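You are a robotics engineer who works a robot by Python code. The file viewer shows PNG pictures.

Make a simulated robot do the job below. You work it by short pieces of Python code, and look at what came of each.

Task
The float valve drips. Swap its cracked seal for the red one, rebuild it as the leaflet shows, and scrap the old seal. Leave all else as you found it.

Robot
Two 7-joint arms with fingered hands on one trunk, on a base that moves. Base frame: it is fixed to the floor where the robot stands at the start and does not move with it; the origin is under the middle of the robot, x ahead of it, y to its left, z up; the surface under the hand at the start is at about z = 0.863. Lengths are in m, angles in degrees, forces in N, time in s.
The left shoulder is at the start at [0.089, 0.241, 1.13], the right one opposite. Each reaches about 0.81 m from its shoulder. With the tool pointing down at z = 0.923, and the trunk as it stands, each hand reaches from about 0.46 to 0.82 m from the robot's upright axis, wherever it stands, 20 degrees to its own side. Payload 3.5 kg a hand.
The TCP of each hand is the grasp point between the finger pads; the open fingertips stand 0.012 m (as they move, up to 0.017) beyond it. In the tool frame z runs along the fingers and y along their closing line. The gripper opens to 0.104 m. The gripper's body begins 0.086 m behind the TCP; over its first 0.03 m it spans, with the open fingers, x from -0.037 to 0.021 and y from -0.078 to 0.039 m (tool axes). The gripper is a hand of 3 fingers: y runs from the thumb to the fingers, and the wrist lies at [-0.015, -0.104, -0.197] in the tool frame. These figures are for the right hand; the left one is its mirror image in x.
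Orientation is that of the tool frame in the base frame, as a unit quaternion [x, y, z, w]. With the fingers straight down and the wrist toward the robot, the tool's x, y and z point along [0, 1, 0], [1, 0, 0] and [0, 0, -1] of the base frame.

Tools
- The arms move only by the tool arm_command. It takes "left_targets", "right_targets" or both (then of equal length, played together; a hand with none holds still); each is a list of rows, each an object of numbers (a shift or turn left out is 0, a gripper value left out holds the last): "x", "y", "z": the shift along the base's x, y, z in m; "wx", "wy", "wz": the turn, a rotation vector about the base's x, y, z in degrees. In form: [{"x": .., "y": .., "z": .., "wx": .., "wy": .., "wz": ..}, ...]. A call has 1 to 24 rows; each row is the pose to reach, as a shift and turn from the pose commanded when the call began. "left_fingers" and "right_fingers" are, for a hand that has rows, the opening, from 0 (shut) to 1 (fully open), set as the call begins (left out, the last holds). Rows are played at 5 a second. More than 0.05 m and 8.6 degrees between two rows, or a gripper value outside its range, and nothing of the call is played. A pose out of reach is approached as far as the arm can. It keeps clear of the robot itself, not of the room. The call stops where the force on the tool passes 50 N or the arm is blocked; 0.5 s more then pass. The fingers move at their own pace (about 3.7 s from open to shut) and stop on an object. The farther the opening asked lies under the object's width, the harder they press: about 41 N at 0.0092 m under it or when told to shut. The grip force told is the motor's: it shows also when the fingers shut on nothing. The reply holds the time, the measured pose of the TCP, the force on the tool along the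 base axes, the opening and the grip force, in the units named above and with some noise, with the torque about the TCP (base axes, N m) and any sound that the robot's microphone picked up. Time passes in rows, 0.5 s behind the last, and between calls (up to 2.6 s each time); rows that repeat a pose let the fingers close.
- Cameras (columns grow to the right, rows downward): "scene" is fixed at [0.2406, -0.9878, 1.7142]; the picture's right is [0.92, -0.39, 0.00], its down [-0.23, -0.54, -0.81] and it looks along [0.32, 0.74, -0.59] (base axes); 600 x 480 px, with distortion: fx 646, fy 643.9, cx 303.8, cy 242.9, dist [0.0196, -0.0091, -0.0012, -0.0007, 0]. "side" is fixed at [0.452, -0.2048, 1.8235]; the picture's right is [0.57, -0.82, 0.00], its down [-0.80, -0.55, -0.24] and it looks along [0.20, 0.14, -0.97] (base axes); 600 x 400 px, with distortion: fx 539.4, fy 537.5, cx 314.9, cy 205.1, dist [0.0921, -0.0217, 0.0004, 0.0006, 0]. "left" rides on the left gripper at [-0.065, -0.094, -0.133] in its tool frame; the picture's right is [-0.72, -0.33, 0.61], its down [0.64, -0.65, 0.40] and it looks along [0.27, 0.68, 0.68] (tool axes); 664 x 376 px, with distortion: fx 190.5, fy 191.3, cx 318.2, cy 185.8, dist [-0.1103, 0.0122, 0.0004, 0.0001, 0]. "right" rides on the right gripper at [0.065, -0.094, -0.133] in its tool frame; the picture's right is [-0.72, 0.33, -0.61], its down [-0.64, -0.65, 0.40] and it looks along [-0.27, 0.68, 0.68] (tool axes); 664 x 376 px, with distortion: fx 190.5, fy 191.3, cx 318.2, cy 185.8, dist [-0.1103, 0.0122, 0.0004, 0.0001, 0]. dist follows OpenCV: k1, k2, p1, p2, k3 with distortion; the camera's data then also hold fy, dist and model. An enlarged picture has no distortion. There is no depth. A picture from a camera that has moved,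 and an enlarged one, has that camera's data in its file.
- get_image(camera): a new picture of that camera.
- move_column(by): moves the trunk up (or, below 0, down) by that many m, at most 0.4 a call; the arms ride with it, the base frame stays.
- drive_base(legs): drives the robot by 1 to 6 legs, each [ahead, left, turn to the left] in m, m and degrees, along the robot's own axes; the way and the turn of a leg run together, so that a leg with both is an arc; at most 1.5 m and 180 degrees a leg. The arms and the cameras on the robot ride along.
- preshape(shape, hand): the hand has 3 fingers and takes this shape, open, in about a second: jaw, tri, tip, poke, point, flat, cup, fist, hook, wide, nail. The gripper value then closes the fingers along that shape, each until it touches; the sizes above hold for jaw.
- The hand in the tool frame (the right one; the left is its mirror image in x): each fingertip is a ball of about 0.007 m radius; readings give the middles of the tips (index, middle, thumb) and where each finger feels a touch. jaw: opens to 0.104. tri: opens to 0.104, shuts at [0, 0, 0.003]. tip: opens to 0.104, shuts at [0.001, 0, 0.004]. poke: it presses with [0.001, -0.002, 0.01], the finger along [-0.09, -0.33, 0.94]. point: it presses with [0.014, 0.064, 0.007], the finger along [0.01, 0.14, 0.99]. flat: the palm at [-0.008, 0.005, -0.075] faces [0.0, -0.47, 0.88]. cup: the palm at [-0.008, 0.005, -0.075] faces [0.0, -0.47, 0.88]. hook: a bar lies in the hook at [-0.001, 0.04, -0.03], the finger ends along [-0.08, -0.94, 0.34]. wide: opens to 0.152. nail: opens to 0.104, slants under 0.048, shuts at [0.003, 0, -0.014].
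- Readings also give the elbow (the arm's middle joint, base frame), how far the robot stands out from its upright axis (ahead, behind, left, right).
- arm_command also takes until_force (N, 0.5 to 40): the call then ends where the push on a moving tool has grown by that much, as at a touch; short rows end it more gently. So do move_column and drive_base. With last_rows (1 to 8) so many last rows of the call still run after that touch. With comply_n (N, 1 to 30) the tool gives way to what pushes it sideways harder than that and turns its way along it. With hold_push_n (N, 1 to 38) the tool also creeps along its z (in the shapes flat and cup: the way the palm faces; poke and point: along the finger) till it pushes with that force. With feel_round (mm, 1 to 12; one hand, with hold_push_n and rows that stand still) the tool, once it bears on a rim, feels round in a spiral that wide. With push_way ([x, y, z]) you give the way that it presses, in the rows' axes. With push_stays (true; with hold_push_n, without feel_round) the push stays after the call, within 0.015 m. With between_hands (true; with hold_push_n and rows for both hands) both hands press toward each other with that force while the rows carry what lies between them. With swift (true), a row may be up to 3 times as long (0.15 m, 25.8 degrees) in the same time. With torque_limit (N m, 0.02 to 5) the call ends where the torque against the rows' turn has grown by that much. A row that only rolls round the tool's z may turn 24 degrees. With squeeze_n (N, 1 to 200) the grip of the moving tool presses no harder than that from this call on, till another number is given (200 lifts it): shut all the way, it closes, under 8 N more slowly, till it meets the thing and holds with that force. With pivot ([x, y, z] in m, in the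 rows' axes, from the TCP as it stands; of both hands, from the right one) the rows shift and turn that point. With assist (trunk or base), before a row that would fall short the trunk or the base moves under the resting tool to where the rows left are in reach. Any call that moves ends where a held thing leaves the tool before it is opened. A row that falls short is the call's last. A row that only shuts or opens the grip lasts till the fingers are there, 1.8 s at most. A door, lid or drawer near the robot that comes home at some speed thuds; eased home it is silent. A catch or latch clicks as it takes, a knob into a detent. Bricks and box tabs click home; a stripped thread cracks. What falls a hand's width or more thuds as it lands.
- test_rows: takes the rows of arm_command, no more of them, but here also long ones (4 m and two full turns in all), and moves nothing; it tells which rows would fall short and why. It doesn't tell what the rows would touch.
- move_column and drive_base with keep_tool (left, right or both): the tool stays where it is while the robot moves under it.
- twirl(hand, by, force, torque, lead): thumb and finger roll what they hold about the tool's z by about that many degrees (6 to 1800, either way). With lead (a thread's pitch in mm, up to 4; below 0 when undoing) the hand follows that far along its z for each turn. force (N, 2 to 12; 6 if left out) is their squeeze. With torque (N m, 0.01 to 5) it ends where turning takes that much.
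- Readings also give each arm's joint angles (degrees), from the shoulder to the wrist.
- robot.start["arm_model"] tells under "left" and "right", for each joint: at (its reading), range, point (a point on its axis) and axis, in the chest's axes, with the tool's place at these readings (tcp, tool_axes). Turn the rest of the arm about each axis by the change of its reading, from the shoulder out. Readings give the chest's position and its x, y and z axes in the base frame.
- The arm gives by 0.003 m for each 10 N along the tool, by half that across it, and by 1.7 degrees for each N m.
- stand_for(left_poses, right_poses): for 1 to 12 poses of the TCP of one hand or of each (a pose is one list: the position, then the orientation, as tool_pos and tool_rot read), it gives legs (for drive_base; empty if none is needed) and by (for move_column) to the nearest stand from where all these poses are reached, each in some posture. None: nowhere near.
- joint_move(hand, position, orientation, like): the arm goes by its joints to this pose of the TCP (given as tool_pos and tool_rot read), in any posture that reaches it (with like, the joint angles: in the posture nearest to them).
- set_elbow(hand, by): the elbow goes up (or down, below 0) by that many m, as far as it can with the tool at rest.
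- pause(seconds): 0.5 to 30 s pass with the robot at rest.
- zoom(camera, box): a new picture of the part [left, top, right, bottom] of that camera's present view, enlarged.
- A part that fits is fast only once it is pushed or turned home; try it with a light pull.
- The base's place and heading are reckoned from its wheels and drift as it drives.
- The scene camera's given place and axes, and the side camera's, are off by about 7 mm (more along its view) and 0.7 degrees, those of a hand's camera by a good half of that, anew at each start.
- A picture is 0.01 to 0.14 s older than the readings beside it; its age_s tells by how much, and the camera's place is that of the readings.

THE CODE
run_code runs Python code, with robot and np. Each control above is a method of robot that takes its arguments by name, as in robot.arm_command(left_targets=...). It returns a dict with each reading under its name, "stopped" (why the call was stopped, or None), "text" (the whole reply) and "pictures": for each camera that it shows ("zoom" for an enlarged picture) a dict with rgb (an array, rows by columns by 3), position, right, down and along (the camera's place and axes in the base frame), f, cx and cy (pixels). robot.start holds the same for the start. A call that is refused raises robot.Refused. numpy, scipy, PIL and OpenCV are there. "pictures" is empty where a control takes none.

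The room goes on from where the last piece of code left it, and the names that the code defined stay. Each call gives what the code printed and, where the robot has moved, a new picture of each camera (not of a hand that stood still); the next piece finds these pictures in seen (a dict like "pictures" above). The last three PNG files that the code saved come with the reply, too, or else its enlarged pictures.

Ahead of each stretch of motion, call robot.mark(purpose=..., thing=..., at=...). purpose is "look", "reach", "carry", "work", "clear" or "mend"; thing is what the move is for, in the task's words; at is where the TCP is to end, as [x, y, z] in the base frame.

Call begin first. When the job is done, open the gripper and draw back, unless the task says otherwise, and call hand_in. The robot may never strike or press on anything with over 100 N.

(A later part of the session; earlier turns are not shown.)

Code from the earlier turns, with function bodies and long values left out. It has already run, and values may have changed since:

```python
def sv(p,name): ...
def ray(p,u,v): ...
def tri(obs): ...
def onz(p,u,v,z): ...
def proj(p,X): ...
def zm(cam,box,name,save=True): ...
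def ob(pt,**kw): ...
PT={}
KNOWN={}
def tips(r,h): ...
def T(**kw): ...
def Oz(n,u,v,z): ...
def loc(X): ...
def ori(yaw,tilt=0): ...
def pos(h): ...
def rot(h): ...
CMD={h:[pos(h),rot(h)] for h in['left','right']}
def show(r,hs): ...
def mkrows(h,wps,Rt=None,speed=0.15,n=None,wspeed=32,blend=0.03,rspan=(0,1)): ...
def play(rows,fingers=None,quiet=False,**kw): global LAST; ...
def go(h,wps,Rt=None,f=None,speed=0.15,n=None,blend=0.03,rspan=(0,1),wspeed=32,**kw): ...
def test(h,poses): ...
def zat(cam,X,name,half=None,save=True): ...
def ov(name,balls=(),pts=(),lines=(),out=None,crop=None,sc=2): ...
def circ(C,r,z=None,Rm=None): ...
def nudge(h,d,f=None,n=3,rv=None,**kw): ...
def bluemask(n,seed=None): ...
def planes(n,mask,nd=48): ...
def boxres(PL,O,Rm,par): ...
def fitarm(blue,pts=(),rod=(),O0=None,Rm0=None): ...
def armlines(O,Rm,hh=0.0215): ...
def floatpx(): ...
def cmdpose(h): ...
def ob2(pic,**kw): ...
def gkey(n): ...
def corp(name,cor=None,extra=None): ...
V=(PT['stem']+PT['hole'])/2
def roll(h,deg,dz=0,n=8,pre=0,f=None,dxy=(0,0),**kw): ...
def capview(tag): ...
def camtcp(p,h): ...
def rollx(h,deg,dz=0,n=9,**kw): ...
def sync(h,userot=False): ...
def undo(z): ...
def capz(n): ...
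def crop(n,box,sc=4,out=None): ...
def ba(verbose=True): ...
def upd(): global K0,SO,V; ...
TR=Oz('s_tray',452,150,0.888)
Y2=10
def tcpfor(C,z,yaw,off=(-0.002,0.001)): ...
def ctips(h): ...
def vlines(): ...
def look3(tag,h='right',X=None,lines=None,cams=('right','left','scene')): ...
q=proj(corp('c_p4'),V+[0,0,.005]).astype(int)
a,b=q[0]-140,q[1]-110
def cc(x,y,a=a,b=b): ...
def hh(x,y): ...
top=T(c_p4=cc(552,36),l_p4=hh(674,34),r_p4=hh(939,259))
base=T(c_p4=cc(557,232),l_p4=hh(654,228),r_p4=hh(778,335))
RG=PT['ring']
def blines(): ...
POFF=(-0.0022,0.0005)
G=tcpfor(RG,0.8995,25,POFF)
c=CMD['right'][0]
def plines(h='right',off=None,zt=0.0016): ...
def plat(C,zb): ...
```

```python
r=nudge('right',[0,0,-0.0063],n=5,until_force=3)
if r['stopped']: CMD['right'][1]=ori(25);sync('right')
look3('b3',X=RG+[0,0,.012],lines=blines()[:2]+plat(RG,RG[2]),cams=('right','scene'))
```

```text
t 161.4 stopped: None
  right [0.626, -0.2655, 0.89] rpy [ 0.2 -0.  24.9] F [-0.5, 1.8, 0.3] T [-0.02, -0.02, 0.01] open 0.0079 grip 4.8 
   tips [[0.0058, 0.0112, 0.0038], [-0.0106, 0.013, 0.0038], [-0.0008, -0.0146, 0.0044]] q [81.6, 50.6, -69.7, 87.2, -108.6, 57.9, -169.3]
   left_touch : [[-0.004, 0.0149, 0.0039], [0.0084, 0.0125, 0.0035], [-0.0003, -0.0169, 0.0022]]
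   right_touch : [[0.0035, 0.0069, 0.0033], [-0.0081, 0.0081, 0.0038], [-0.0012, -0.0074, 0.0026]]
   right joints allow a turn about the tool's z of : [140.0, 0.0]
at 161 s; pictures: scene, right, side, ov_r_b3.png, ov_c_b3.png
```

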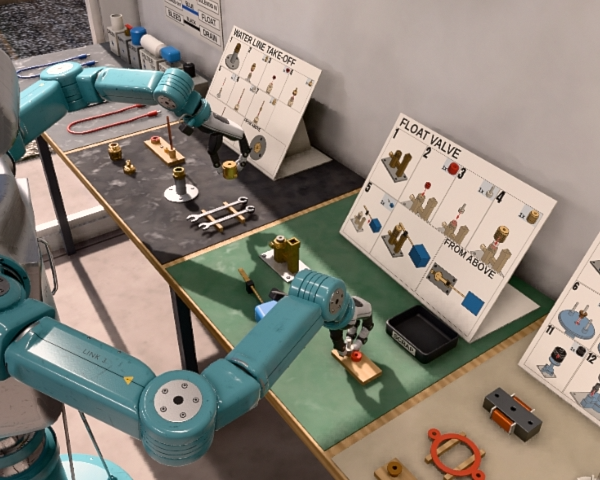

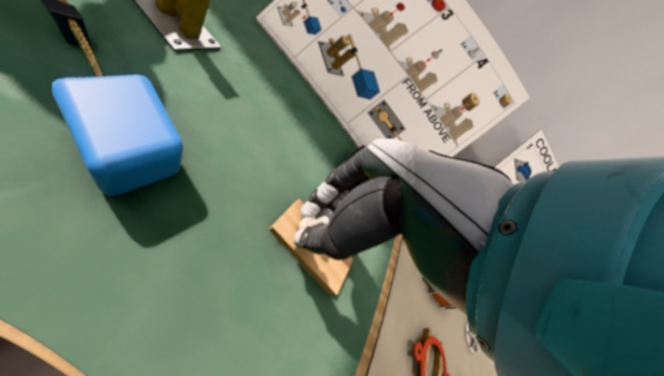

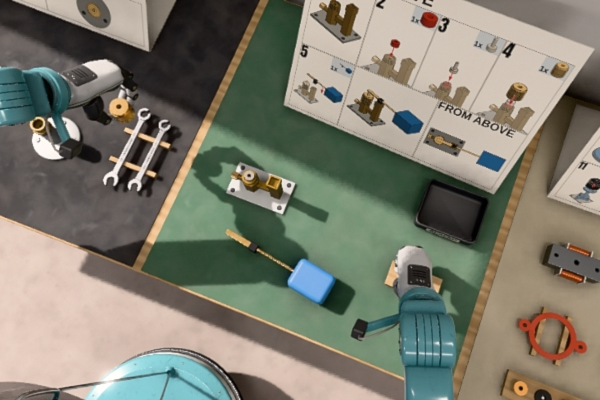

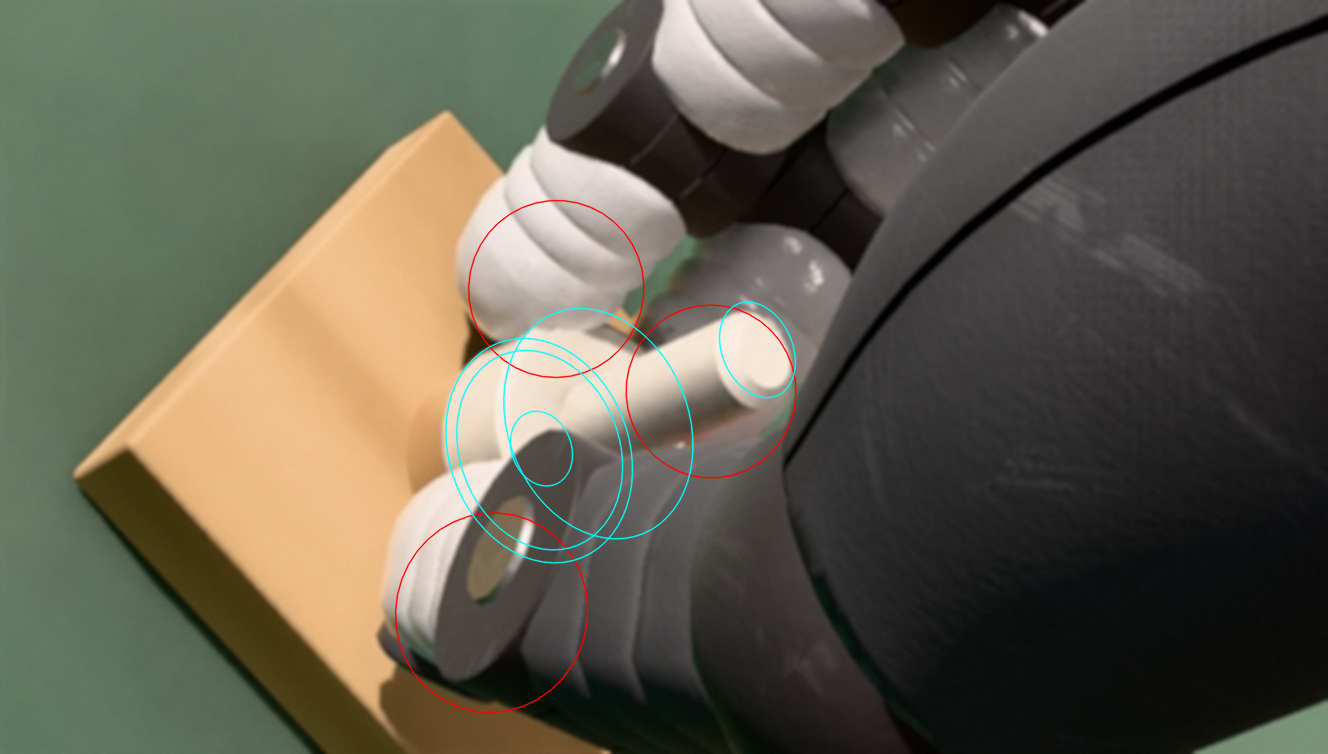

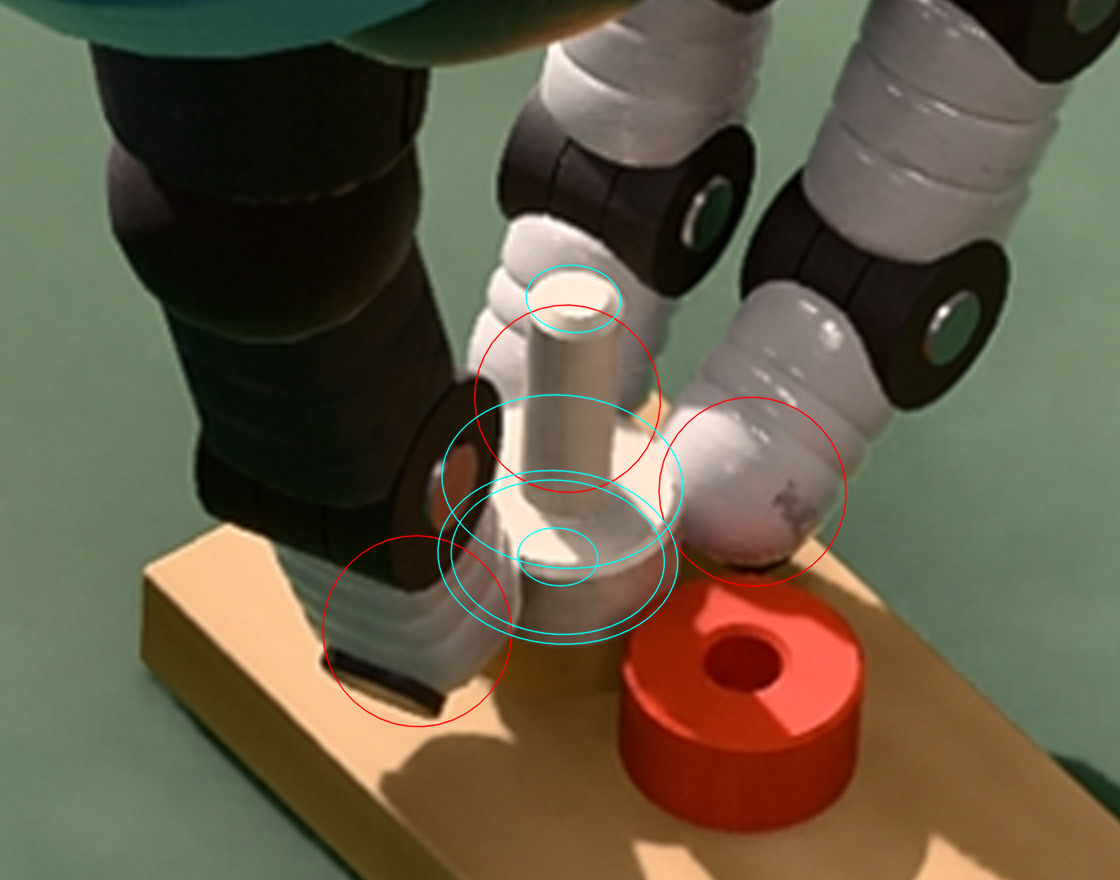

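```python
PLREST=CMD['right'][0].copy();print(PLREST)
robot.mark(purpose='clear',thing='plunger',at=[float(PLREST[0]),float(PLREST[1]),0.93])
r=play({'right':[{}]},{'right':0.024},quiet=True)
G=tcpfor(V,0.9308,Y2,(-0.002,0.0012))
robot.mark(purpose='reach',thing='cracked seal',at=[float(x) for x in G])
r=go('right',[PLREST+[0,0,0.09],[G[0],G[1],0.985],G],ori(Y2),speed=0.15,blend=0.035,rspan=(0.1,0.85))
print(CMD['right'][0])
look3('o1',X=V+[0,0,-.008],lines=vlines()[2:])
zm('scene',[305,315,405,395],'c_b4',False)
```

```text
[ 0.6253 -0.2662  0.8897]
t 166.7 stopped: None
  right [0.6165, 0.0484, 0.931] rpy [-0.2  0.  10. ] F [-0.2, -0.2, 0.6] T [0.0, 0.0, 0.01] open 0.0217 grip 0.0 
   tips [[0.005, 0.0192, 0.004], [-0.0108, 0.0191, 0.0044], [-0.0002, -0.0213, 0.0041]] q [94.2, 3.8, -80.8, 73.7, -130.9, 77.5, -119.5]
   left_touch : [[-0.0062, 0.0162, 0.0043], [0.0081, 0.0141, 0.0048], [-0.0016, -0.0168, 0.0025]]
   right joints allow a turn about the tool's z of : [60.0, -40.0]
[0.6157 0.0474 0.9308]
at 167 s; pictures: scene, right, side, ov_r_o1.png, ov_l_o1.png, ov_c_o1.png
```

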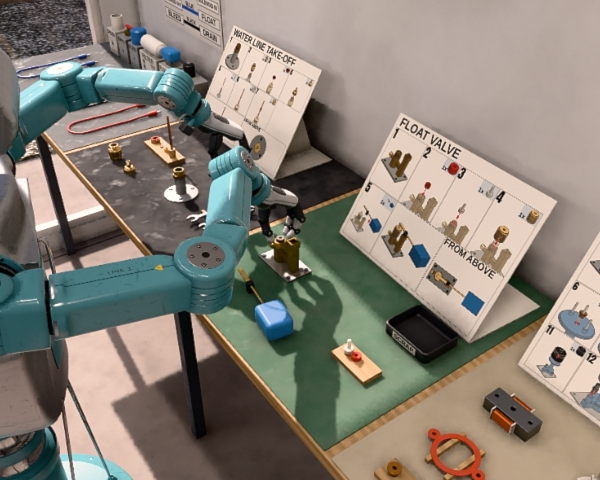

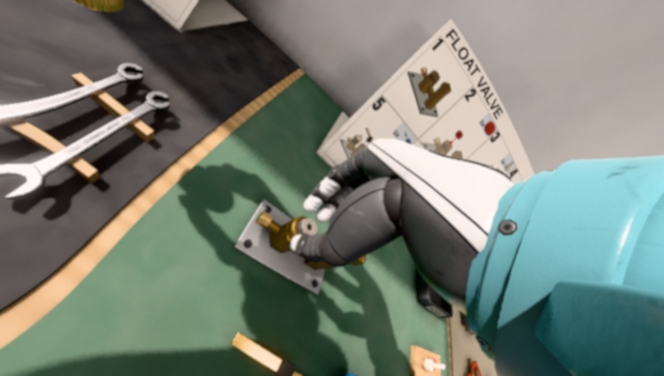

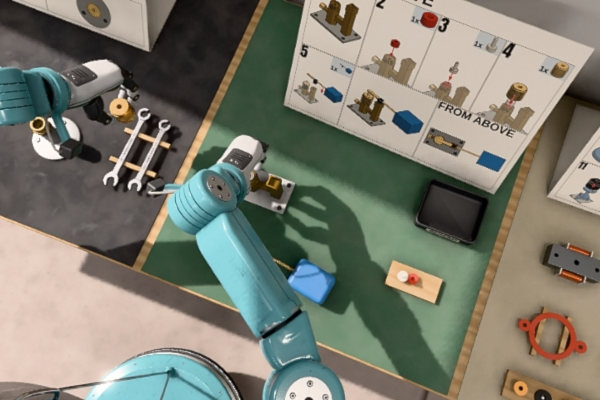

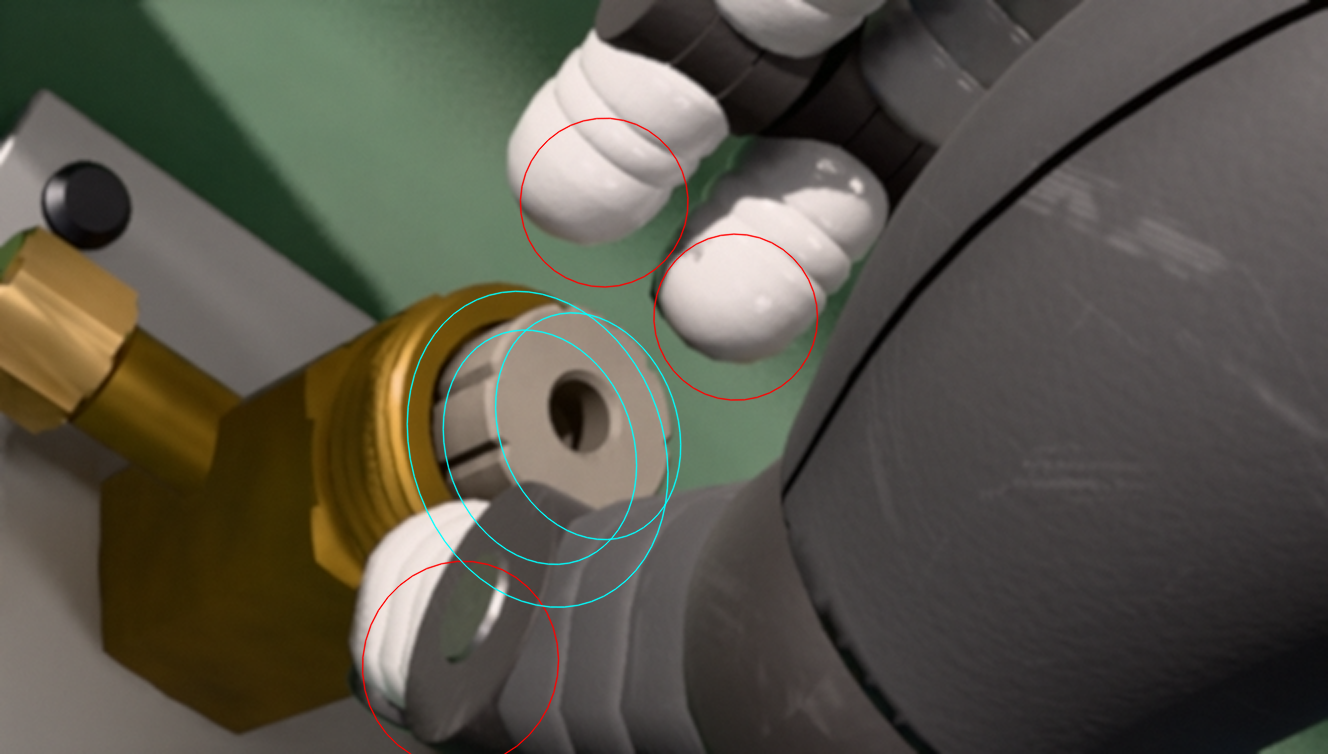

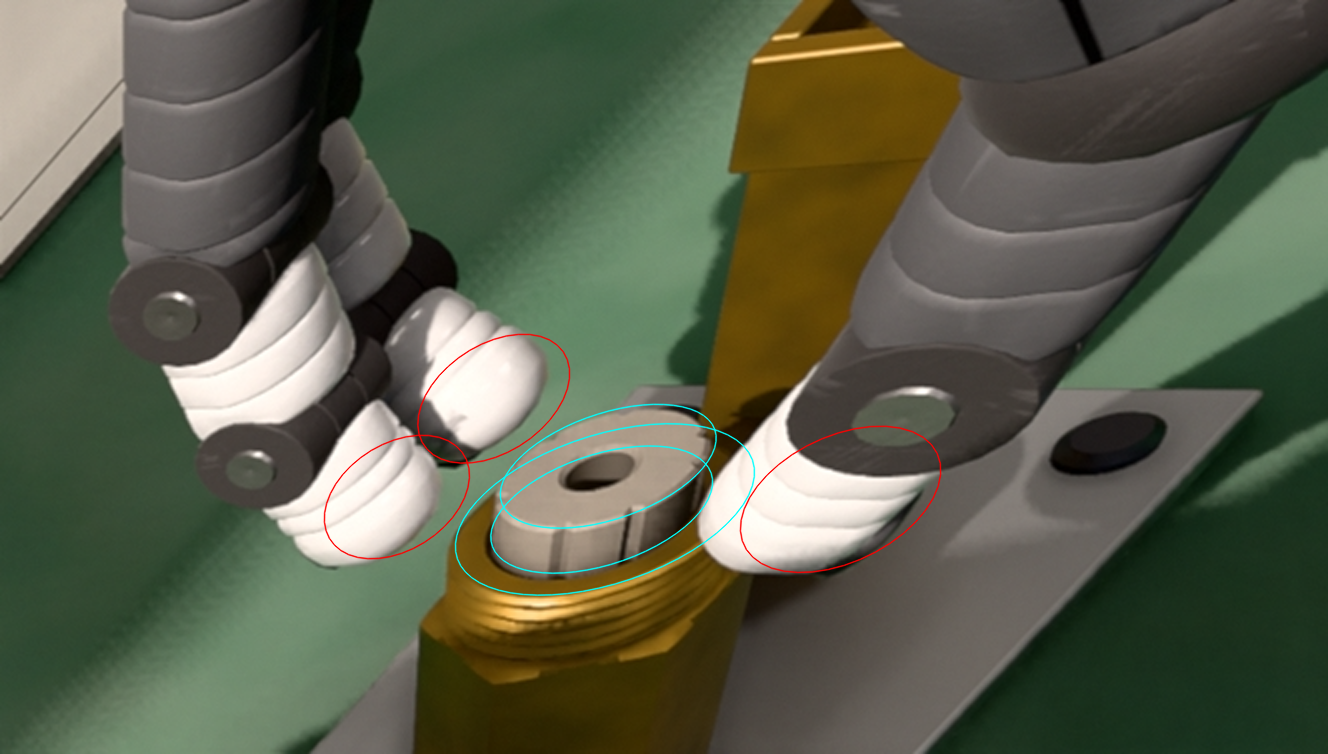

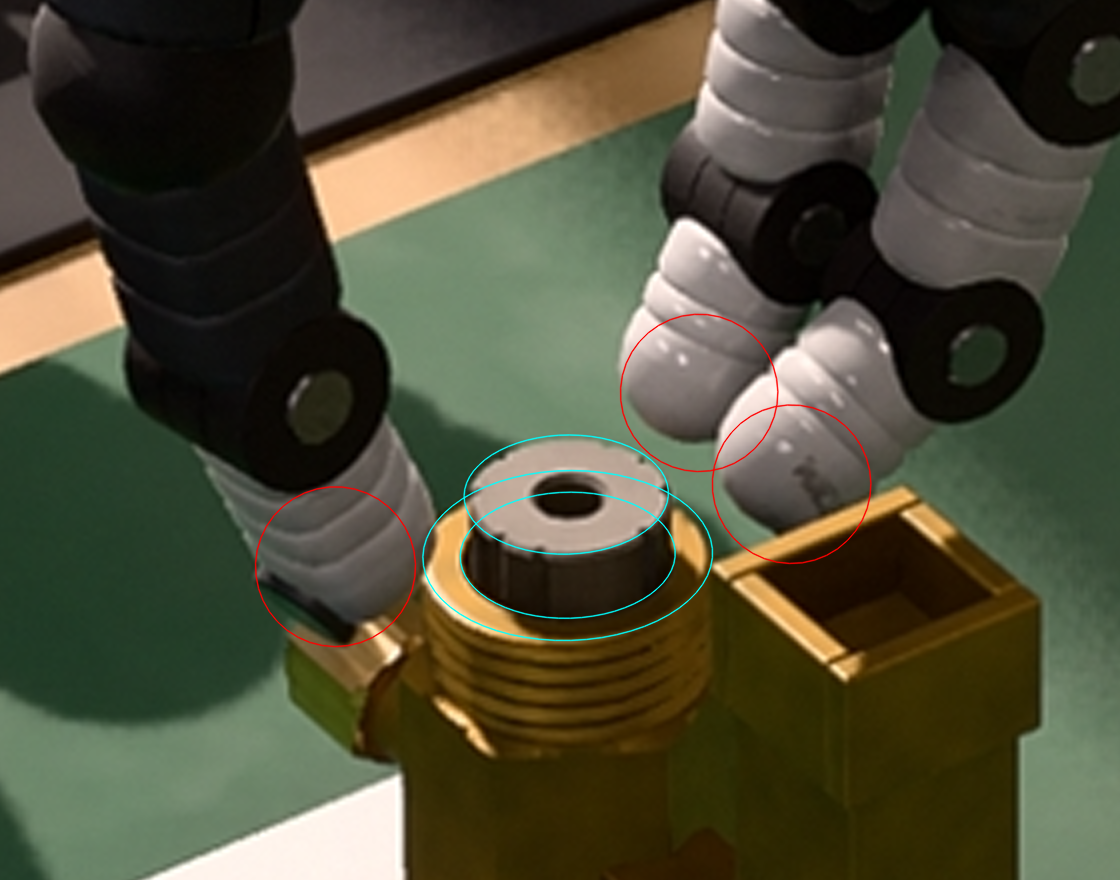

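```python
LAST=r=robot.pause(seconds=0.6);show(r,['right']);sync('right')
look3('o2',X=V+[0,0,-.008],lines=vlines()[2:],cams=('right','scene'))
```

```text
t 167.3 stopped: None
  right [0.6163, 0.0484, 0.9311] rpy [-0.2  0.  10.1] F [-0.1, -0.4, 0.0] T [0.01, -0.02, 0.0] open 0.0217 grip 0.1 
   tips [[0.005, 0.0192, 0.004], [-0.0108, 0.0191, 0.0044], [-0.0002, -0.0213, 0.0041]] q [94.2, 3.8, -80.7, 73.7, -130.9, 77.5, -119.5]
   left_mean force : [-0.17, -0.31, -1.22]
   left_touch : [[-0.0057, 0.0167, 0.0038], [0.0072, 0.0139, 0.0043], [-0.0011, -0.0179, 0.0028]]
   right_mean force : [0.16, 0.14, -0.16]
sync right [0.6159 0.0475 0.9309] [-1.4  1.4 10.3] 0.96
at 167 s; pictures: scene, side, ov_r_o2.png, ov_c_o2.png
```

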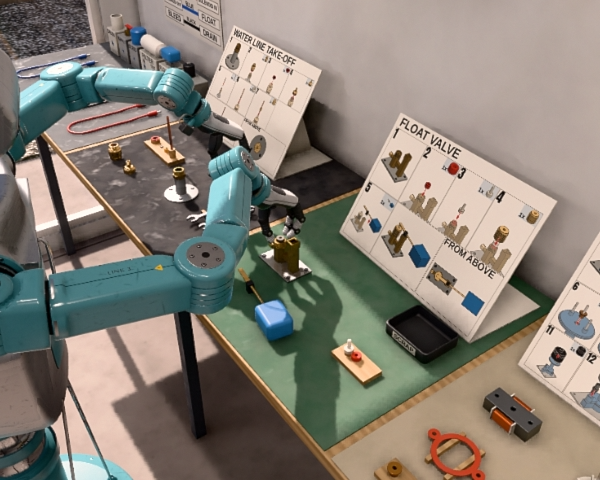

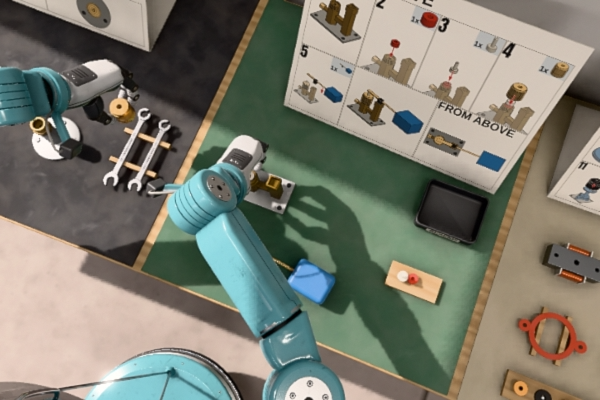

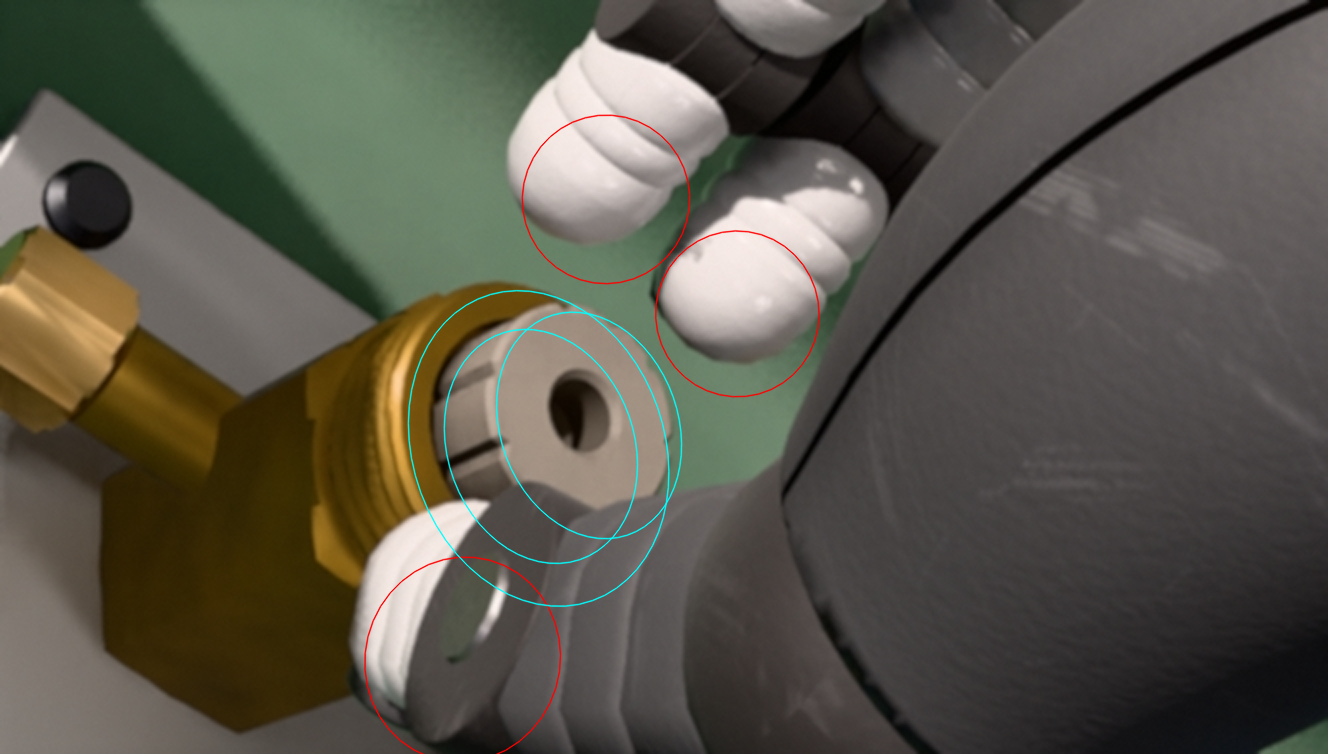

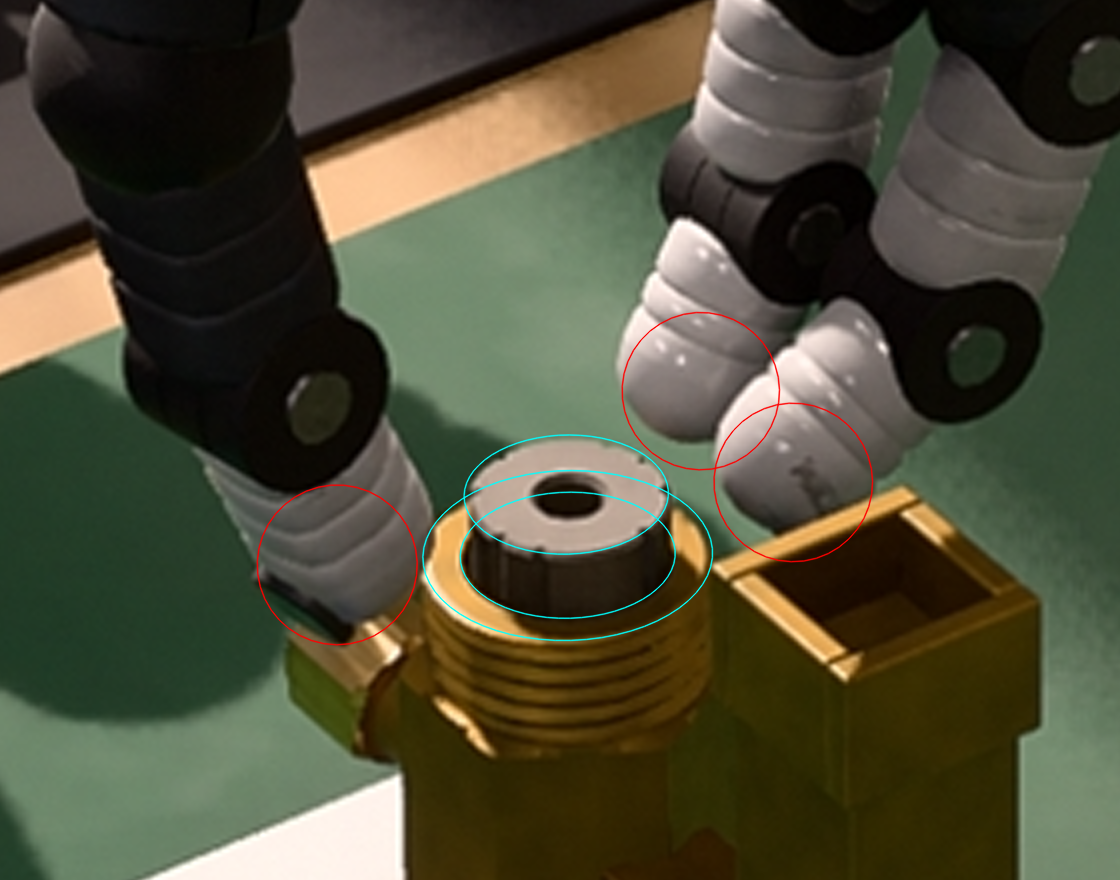

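```python
d=dict(x=-0.0005,y=-0.0012,z=-0.0008)
r=play({'right':[d]*4},{'right':0},squeeze_n=6)
look3('o3',X=V+[0,0,-.008],lines=vlines()[2:])
```

```text
t 168.3 stopped: None
  right [0.6163, 0.0466, 0.9312] rpy [-0.2 -0.1 10.1] F [-0.2, 1.0, 0.9] T [0.02, 0.05, 0.05] open 0.0086 grip 5.8 
   tips [[0.0061, 0.0127, 0.0046], [-0.0111, 0.0135, 0.0036], [-0.0001, -0.0136, 0.0029]] q [94.1, 4.2, -80.8, 74.2, -131.0, 77.5, -119.3]
   left_mean force : [0.08, -0.01, -1.19]
   left_touch : [[-0.006, 0.0168, 0.0035], [0.0079, 0.0141, 0.0043], [-0.0009, -0.0174, 0.0032]]
   right_mean force : [0.65, 0.59, 1.22]
   right_touch : [[0.0033, 0.0082, 0.0059], [-0.0067, 0.0078, 0.0051], [-0.0004, -0.0065, 0.005]]
   right joints allow a turn about the tool's z of : [60.0, -40.0]
at 168 s; pictures: scene, right, side, ov_r_o3.png, ov_l_o3.png, ov_c_o3.png
```

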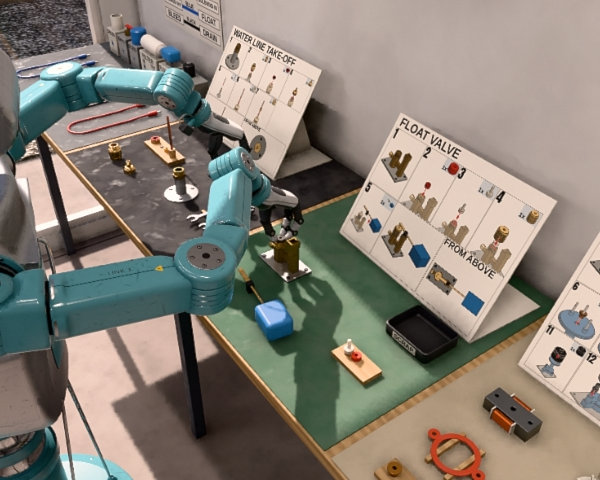

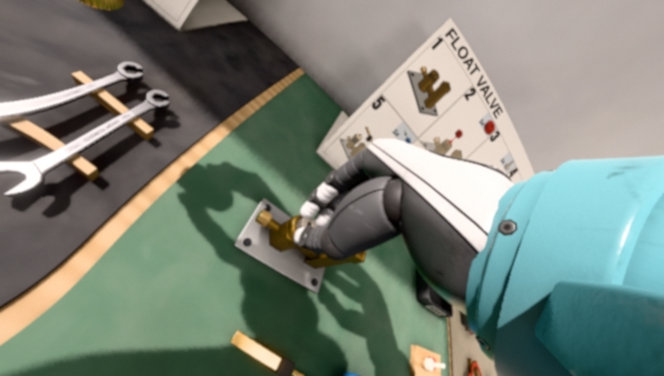

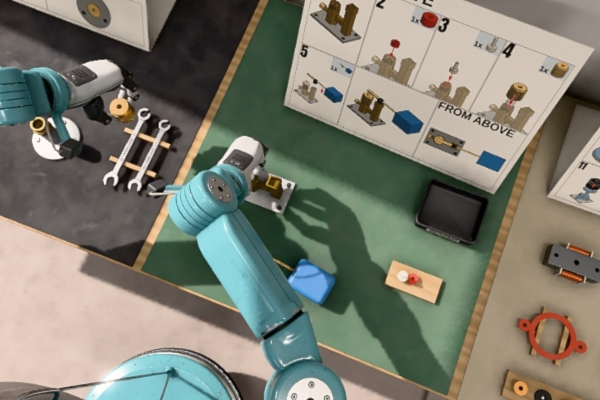

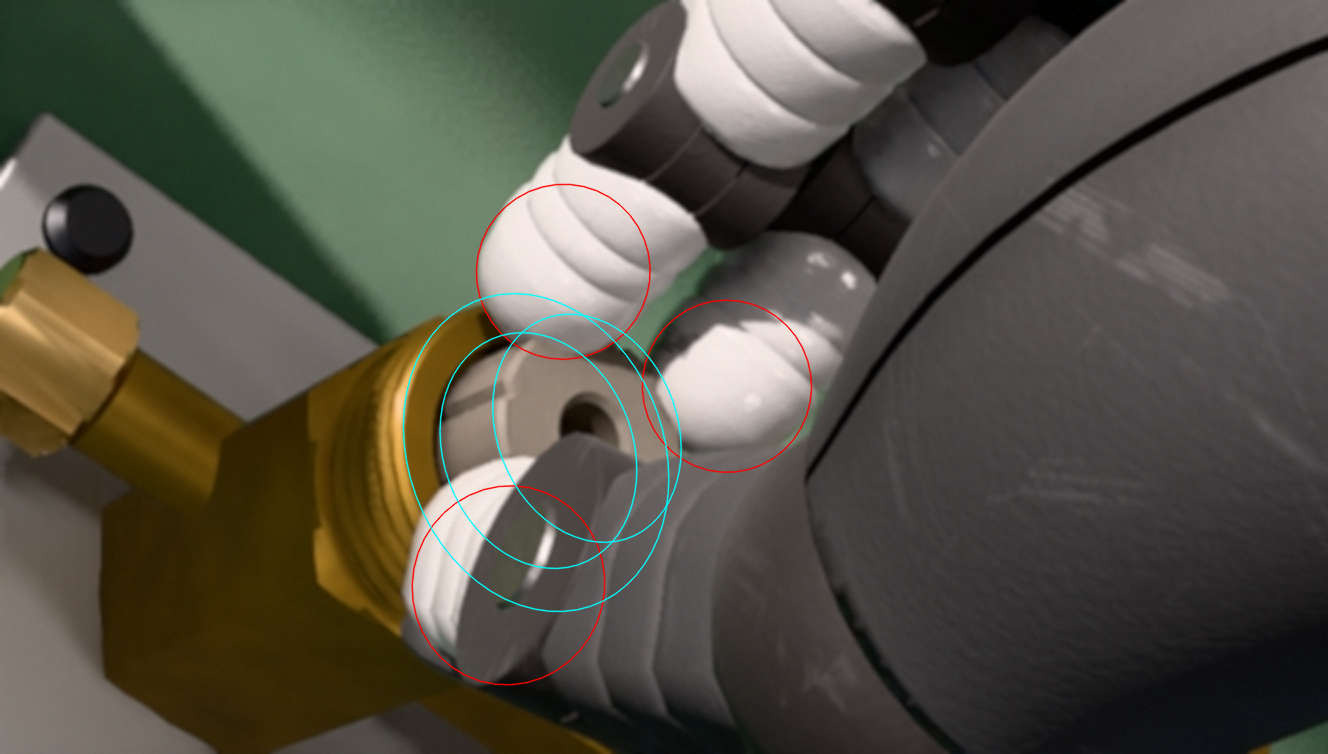

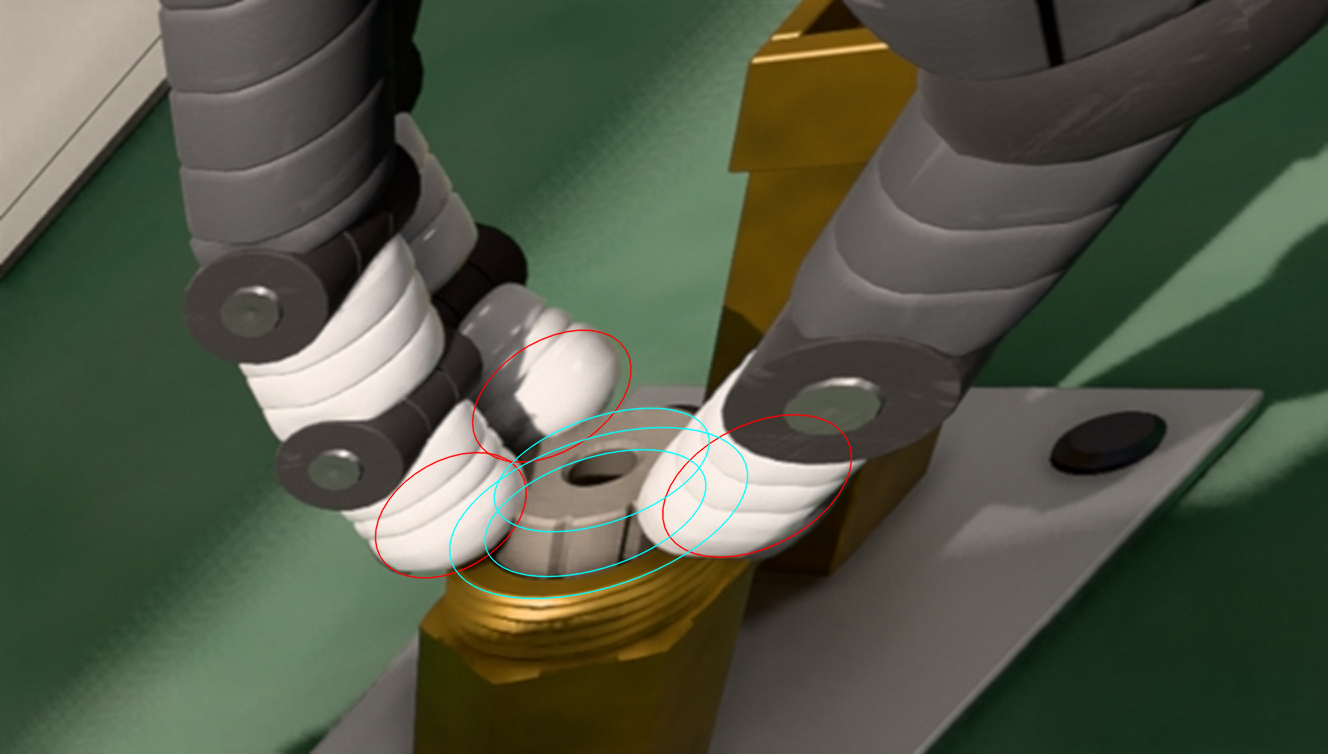

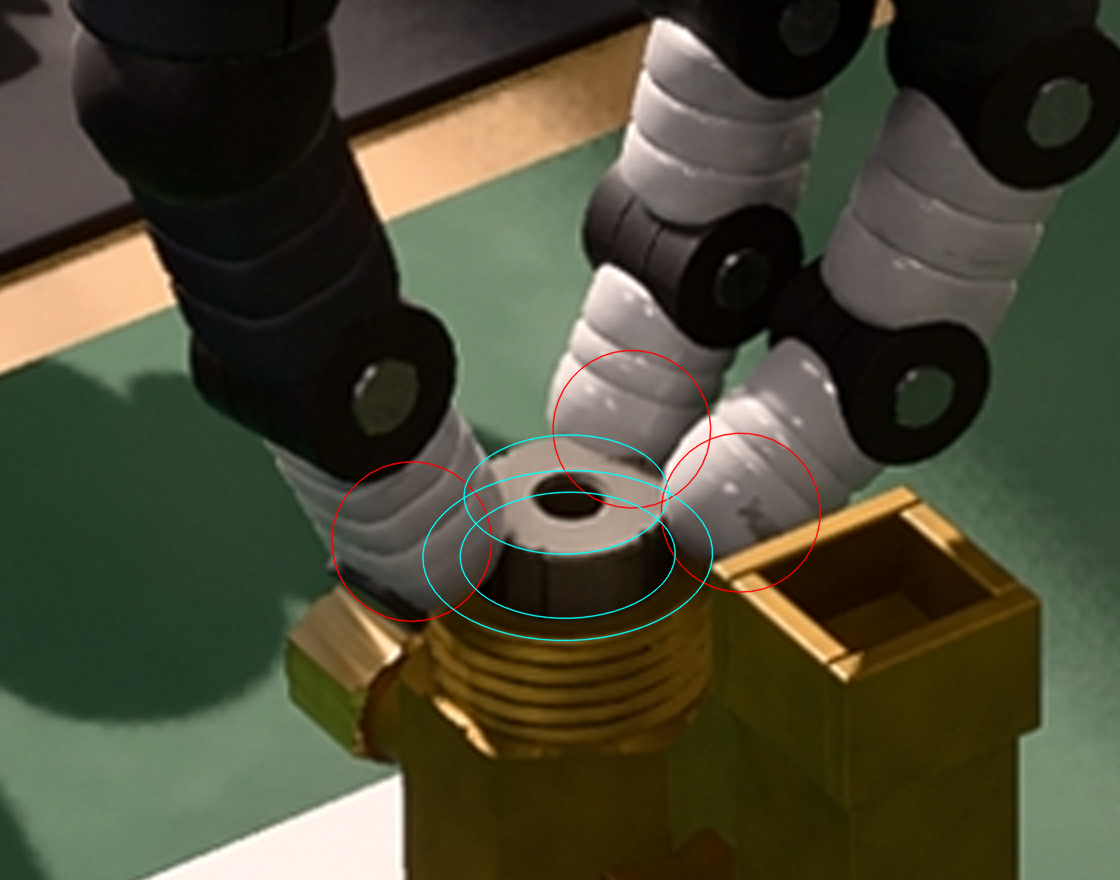

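```python
robot.mark(purpose='carry',thing='cracked seal',at=[float(TR[0]-.012),float(TR[1]),0.882])
r=nudge('right',[0,0,0.016],n=5)
look3('o4',X=V+[0,0,-.008],lines=vlines()[3:])
```

```text
t 169.6 stopped: stopped in row 5 (right hand): the held thing left the tool; the commanded pose is now the measured one
  right [0.6153, 0.0461, 0.9451] rpy [-0.2  0.  10. ] F [0.7, 0.2, 0.5] T [0.04, -0.01, 0.01] open 0.0008 grip 0.0 
   tips [[0.0058, 0.0044, 0.0039], [-0.0107, 0.0087, 0.0044], [0.0002, -0.008, 0.0029]] q [94.7, 4.1, -78.9, 74.4, -130.7, 79.3, -120.4]
   left_touch : [[-0.0062, 0.016, 0.0037], [0.0076, 0.0136, 0.0041], [-0.0006, -0.0175, 0.0025]]
   right joints allow a turn about the tool's z of : [60.0, -40.0]
   stopped in row 5 (right hand) : the held thing left the tool; the commanded pose is now the measured one
at 170 s; pictures: scene, right, side, ov_r_o4.png, ov_l_o4.png, ov_c_o4.png
```

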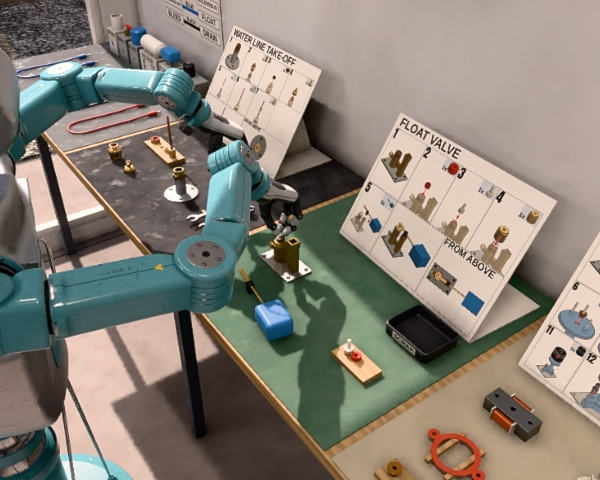

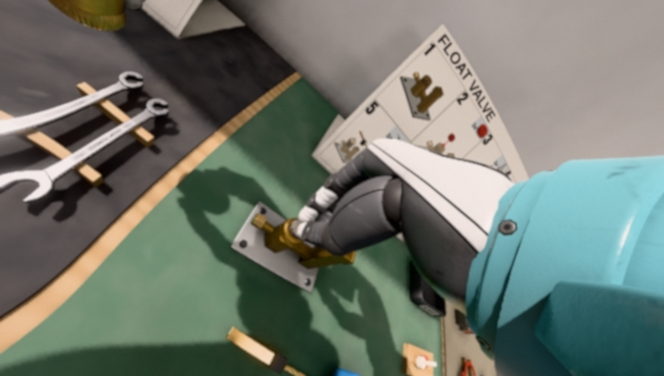

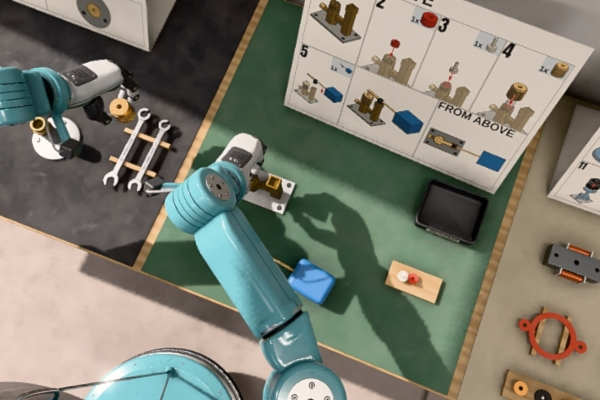

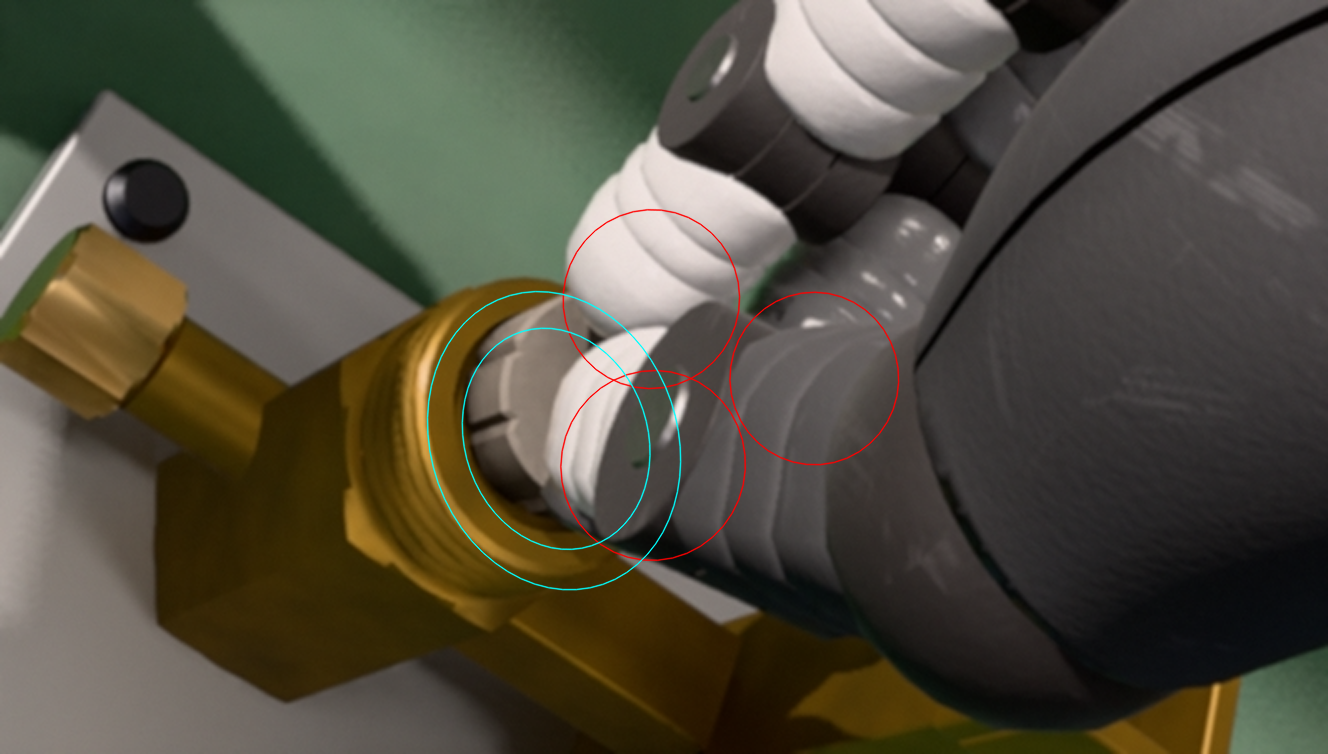

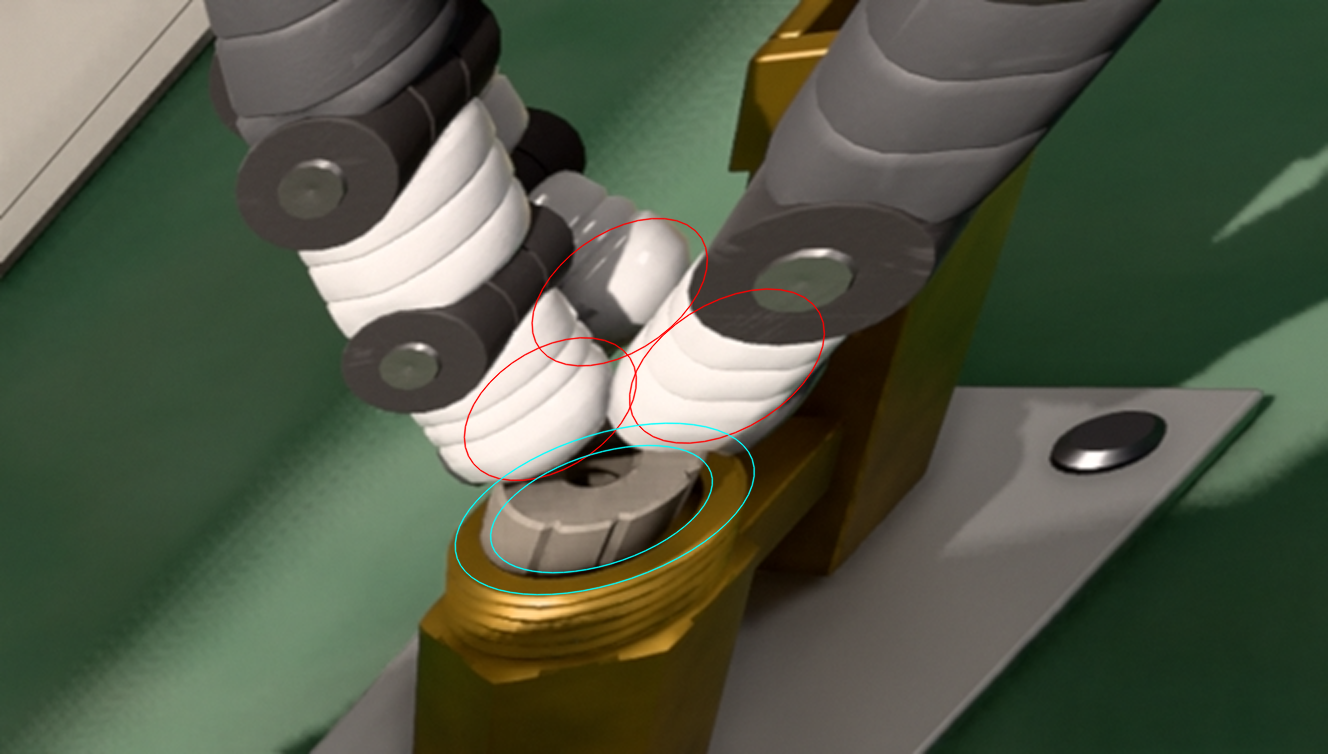

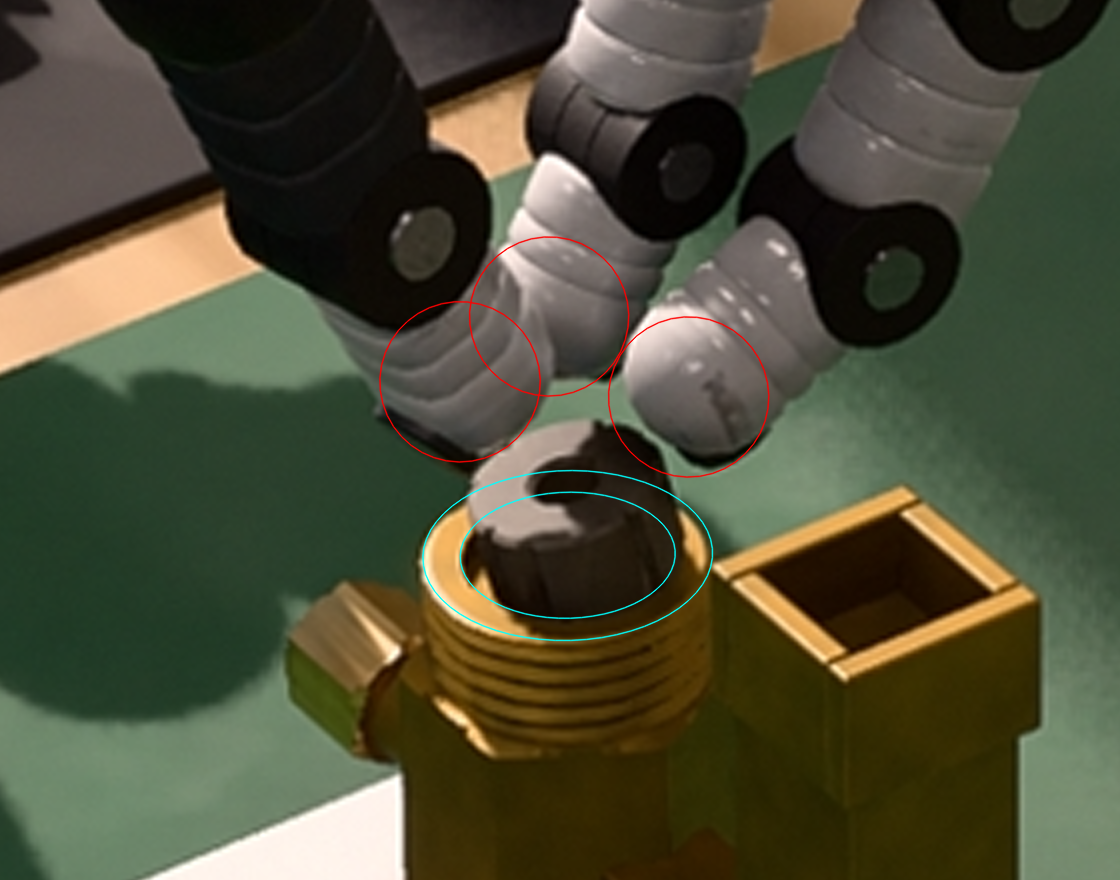

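```python
CMD['right'][1]=ori(Y2);sync('right')
robot.mark(purpose='mend',thing='cracked seal',at=[float(V[0]),float(V[1]),0.92])
G=tcpfor(V,0.956,Y2,(0.002,0.0))
r=go('right',[G],None,n=3,quiet=True)
LAST=r=robot.preshape(shape='nail',hand='right');show(r,['right'])
G[2]=0.944
r=go('right',[G],None,f=0.028,n=11)
look3('n1',X=V+[0,0,-.004],lines=vlines()[3:])
```

```text
sync right [0.6155 0.046  0.9451] [-1.4 -0.9 10. ] 0.62
t 171.4 stopped: None
  right [0.6165, 0.0426, 0.955] rpy [-0.2  0.  10. ] F [-0.1, -0.1, 0.2] T [0.01, -0.01, 0.01] open 0.0956 grip 0.2 
   tips [[-0.0001, 0.0547, 0.0044], [-0.0088, -0.005, -0.0463], [0.0004, -0.0569, 0.0026]] q [95.7, 4.1, -78.3, 73.8, -129.8, 79.8, -121.3]
   left_touch : [[-0.0061, 0.0152, 0.0052], [0.0081, 0.0144, 0.0041], [-0.0017, -0.0173, 0.0025]]
t 175.3 stopped: None
  right [0.617, 0.0438, 0.9432] rpy [-0.2  0.  10. ] F [0.5, 0.5, 0.2] T [-0.01, -0.01, 0.01] open 0.0279 grip 0.1 
   tips [[0.0018, 0.0207, -0.0144], [-0.0095, -0.0033, -0.0469], [0.0013, -0.0212, -0.0155]] q [94.7, 4.3, -79.0, 74.0, -130.6, 78.8, -120.7]
   left_touch : [[-0.0063, 0.0162, 0.0045], [0.0072, 0.0139, 0.0038], [-0.0028, -0.0171, 0.0031]]
   right joints allow a turn about the tool's z of : [60.0, -40.0]
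at 175 s; pictures: scene, right, side, ov_r_n1.png, ov_l_n1.png, ov_c_n1.png
```

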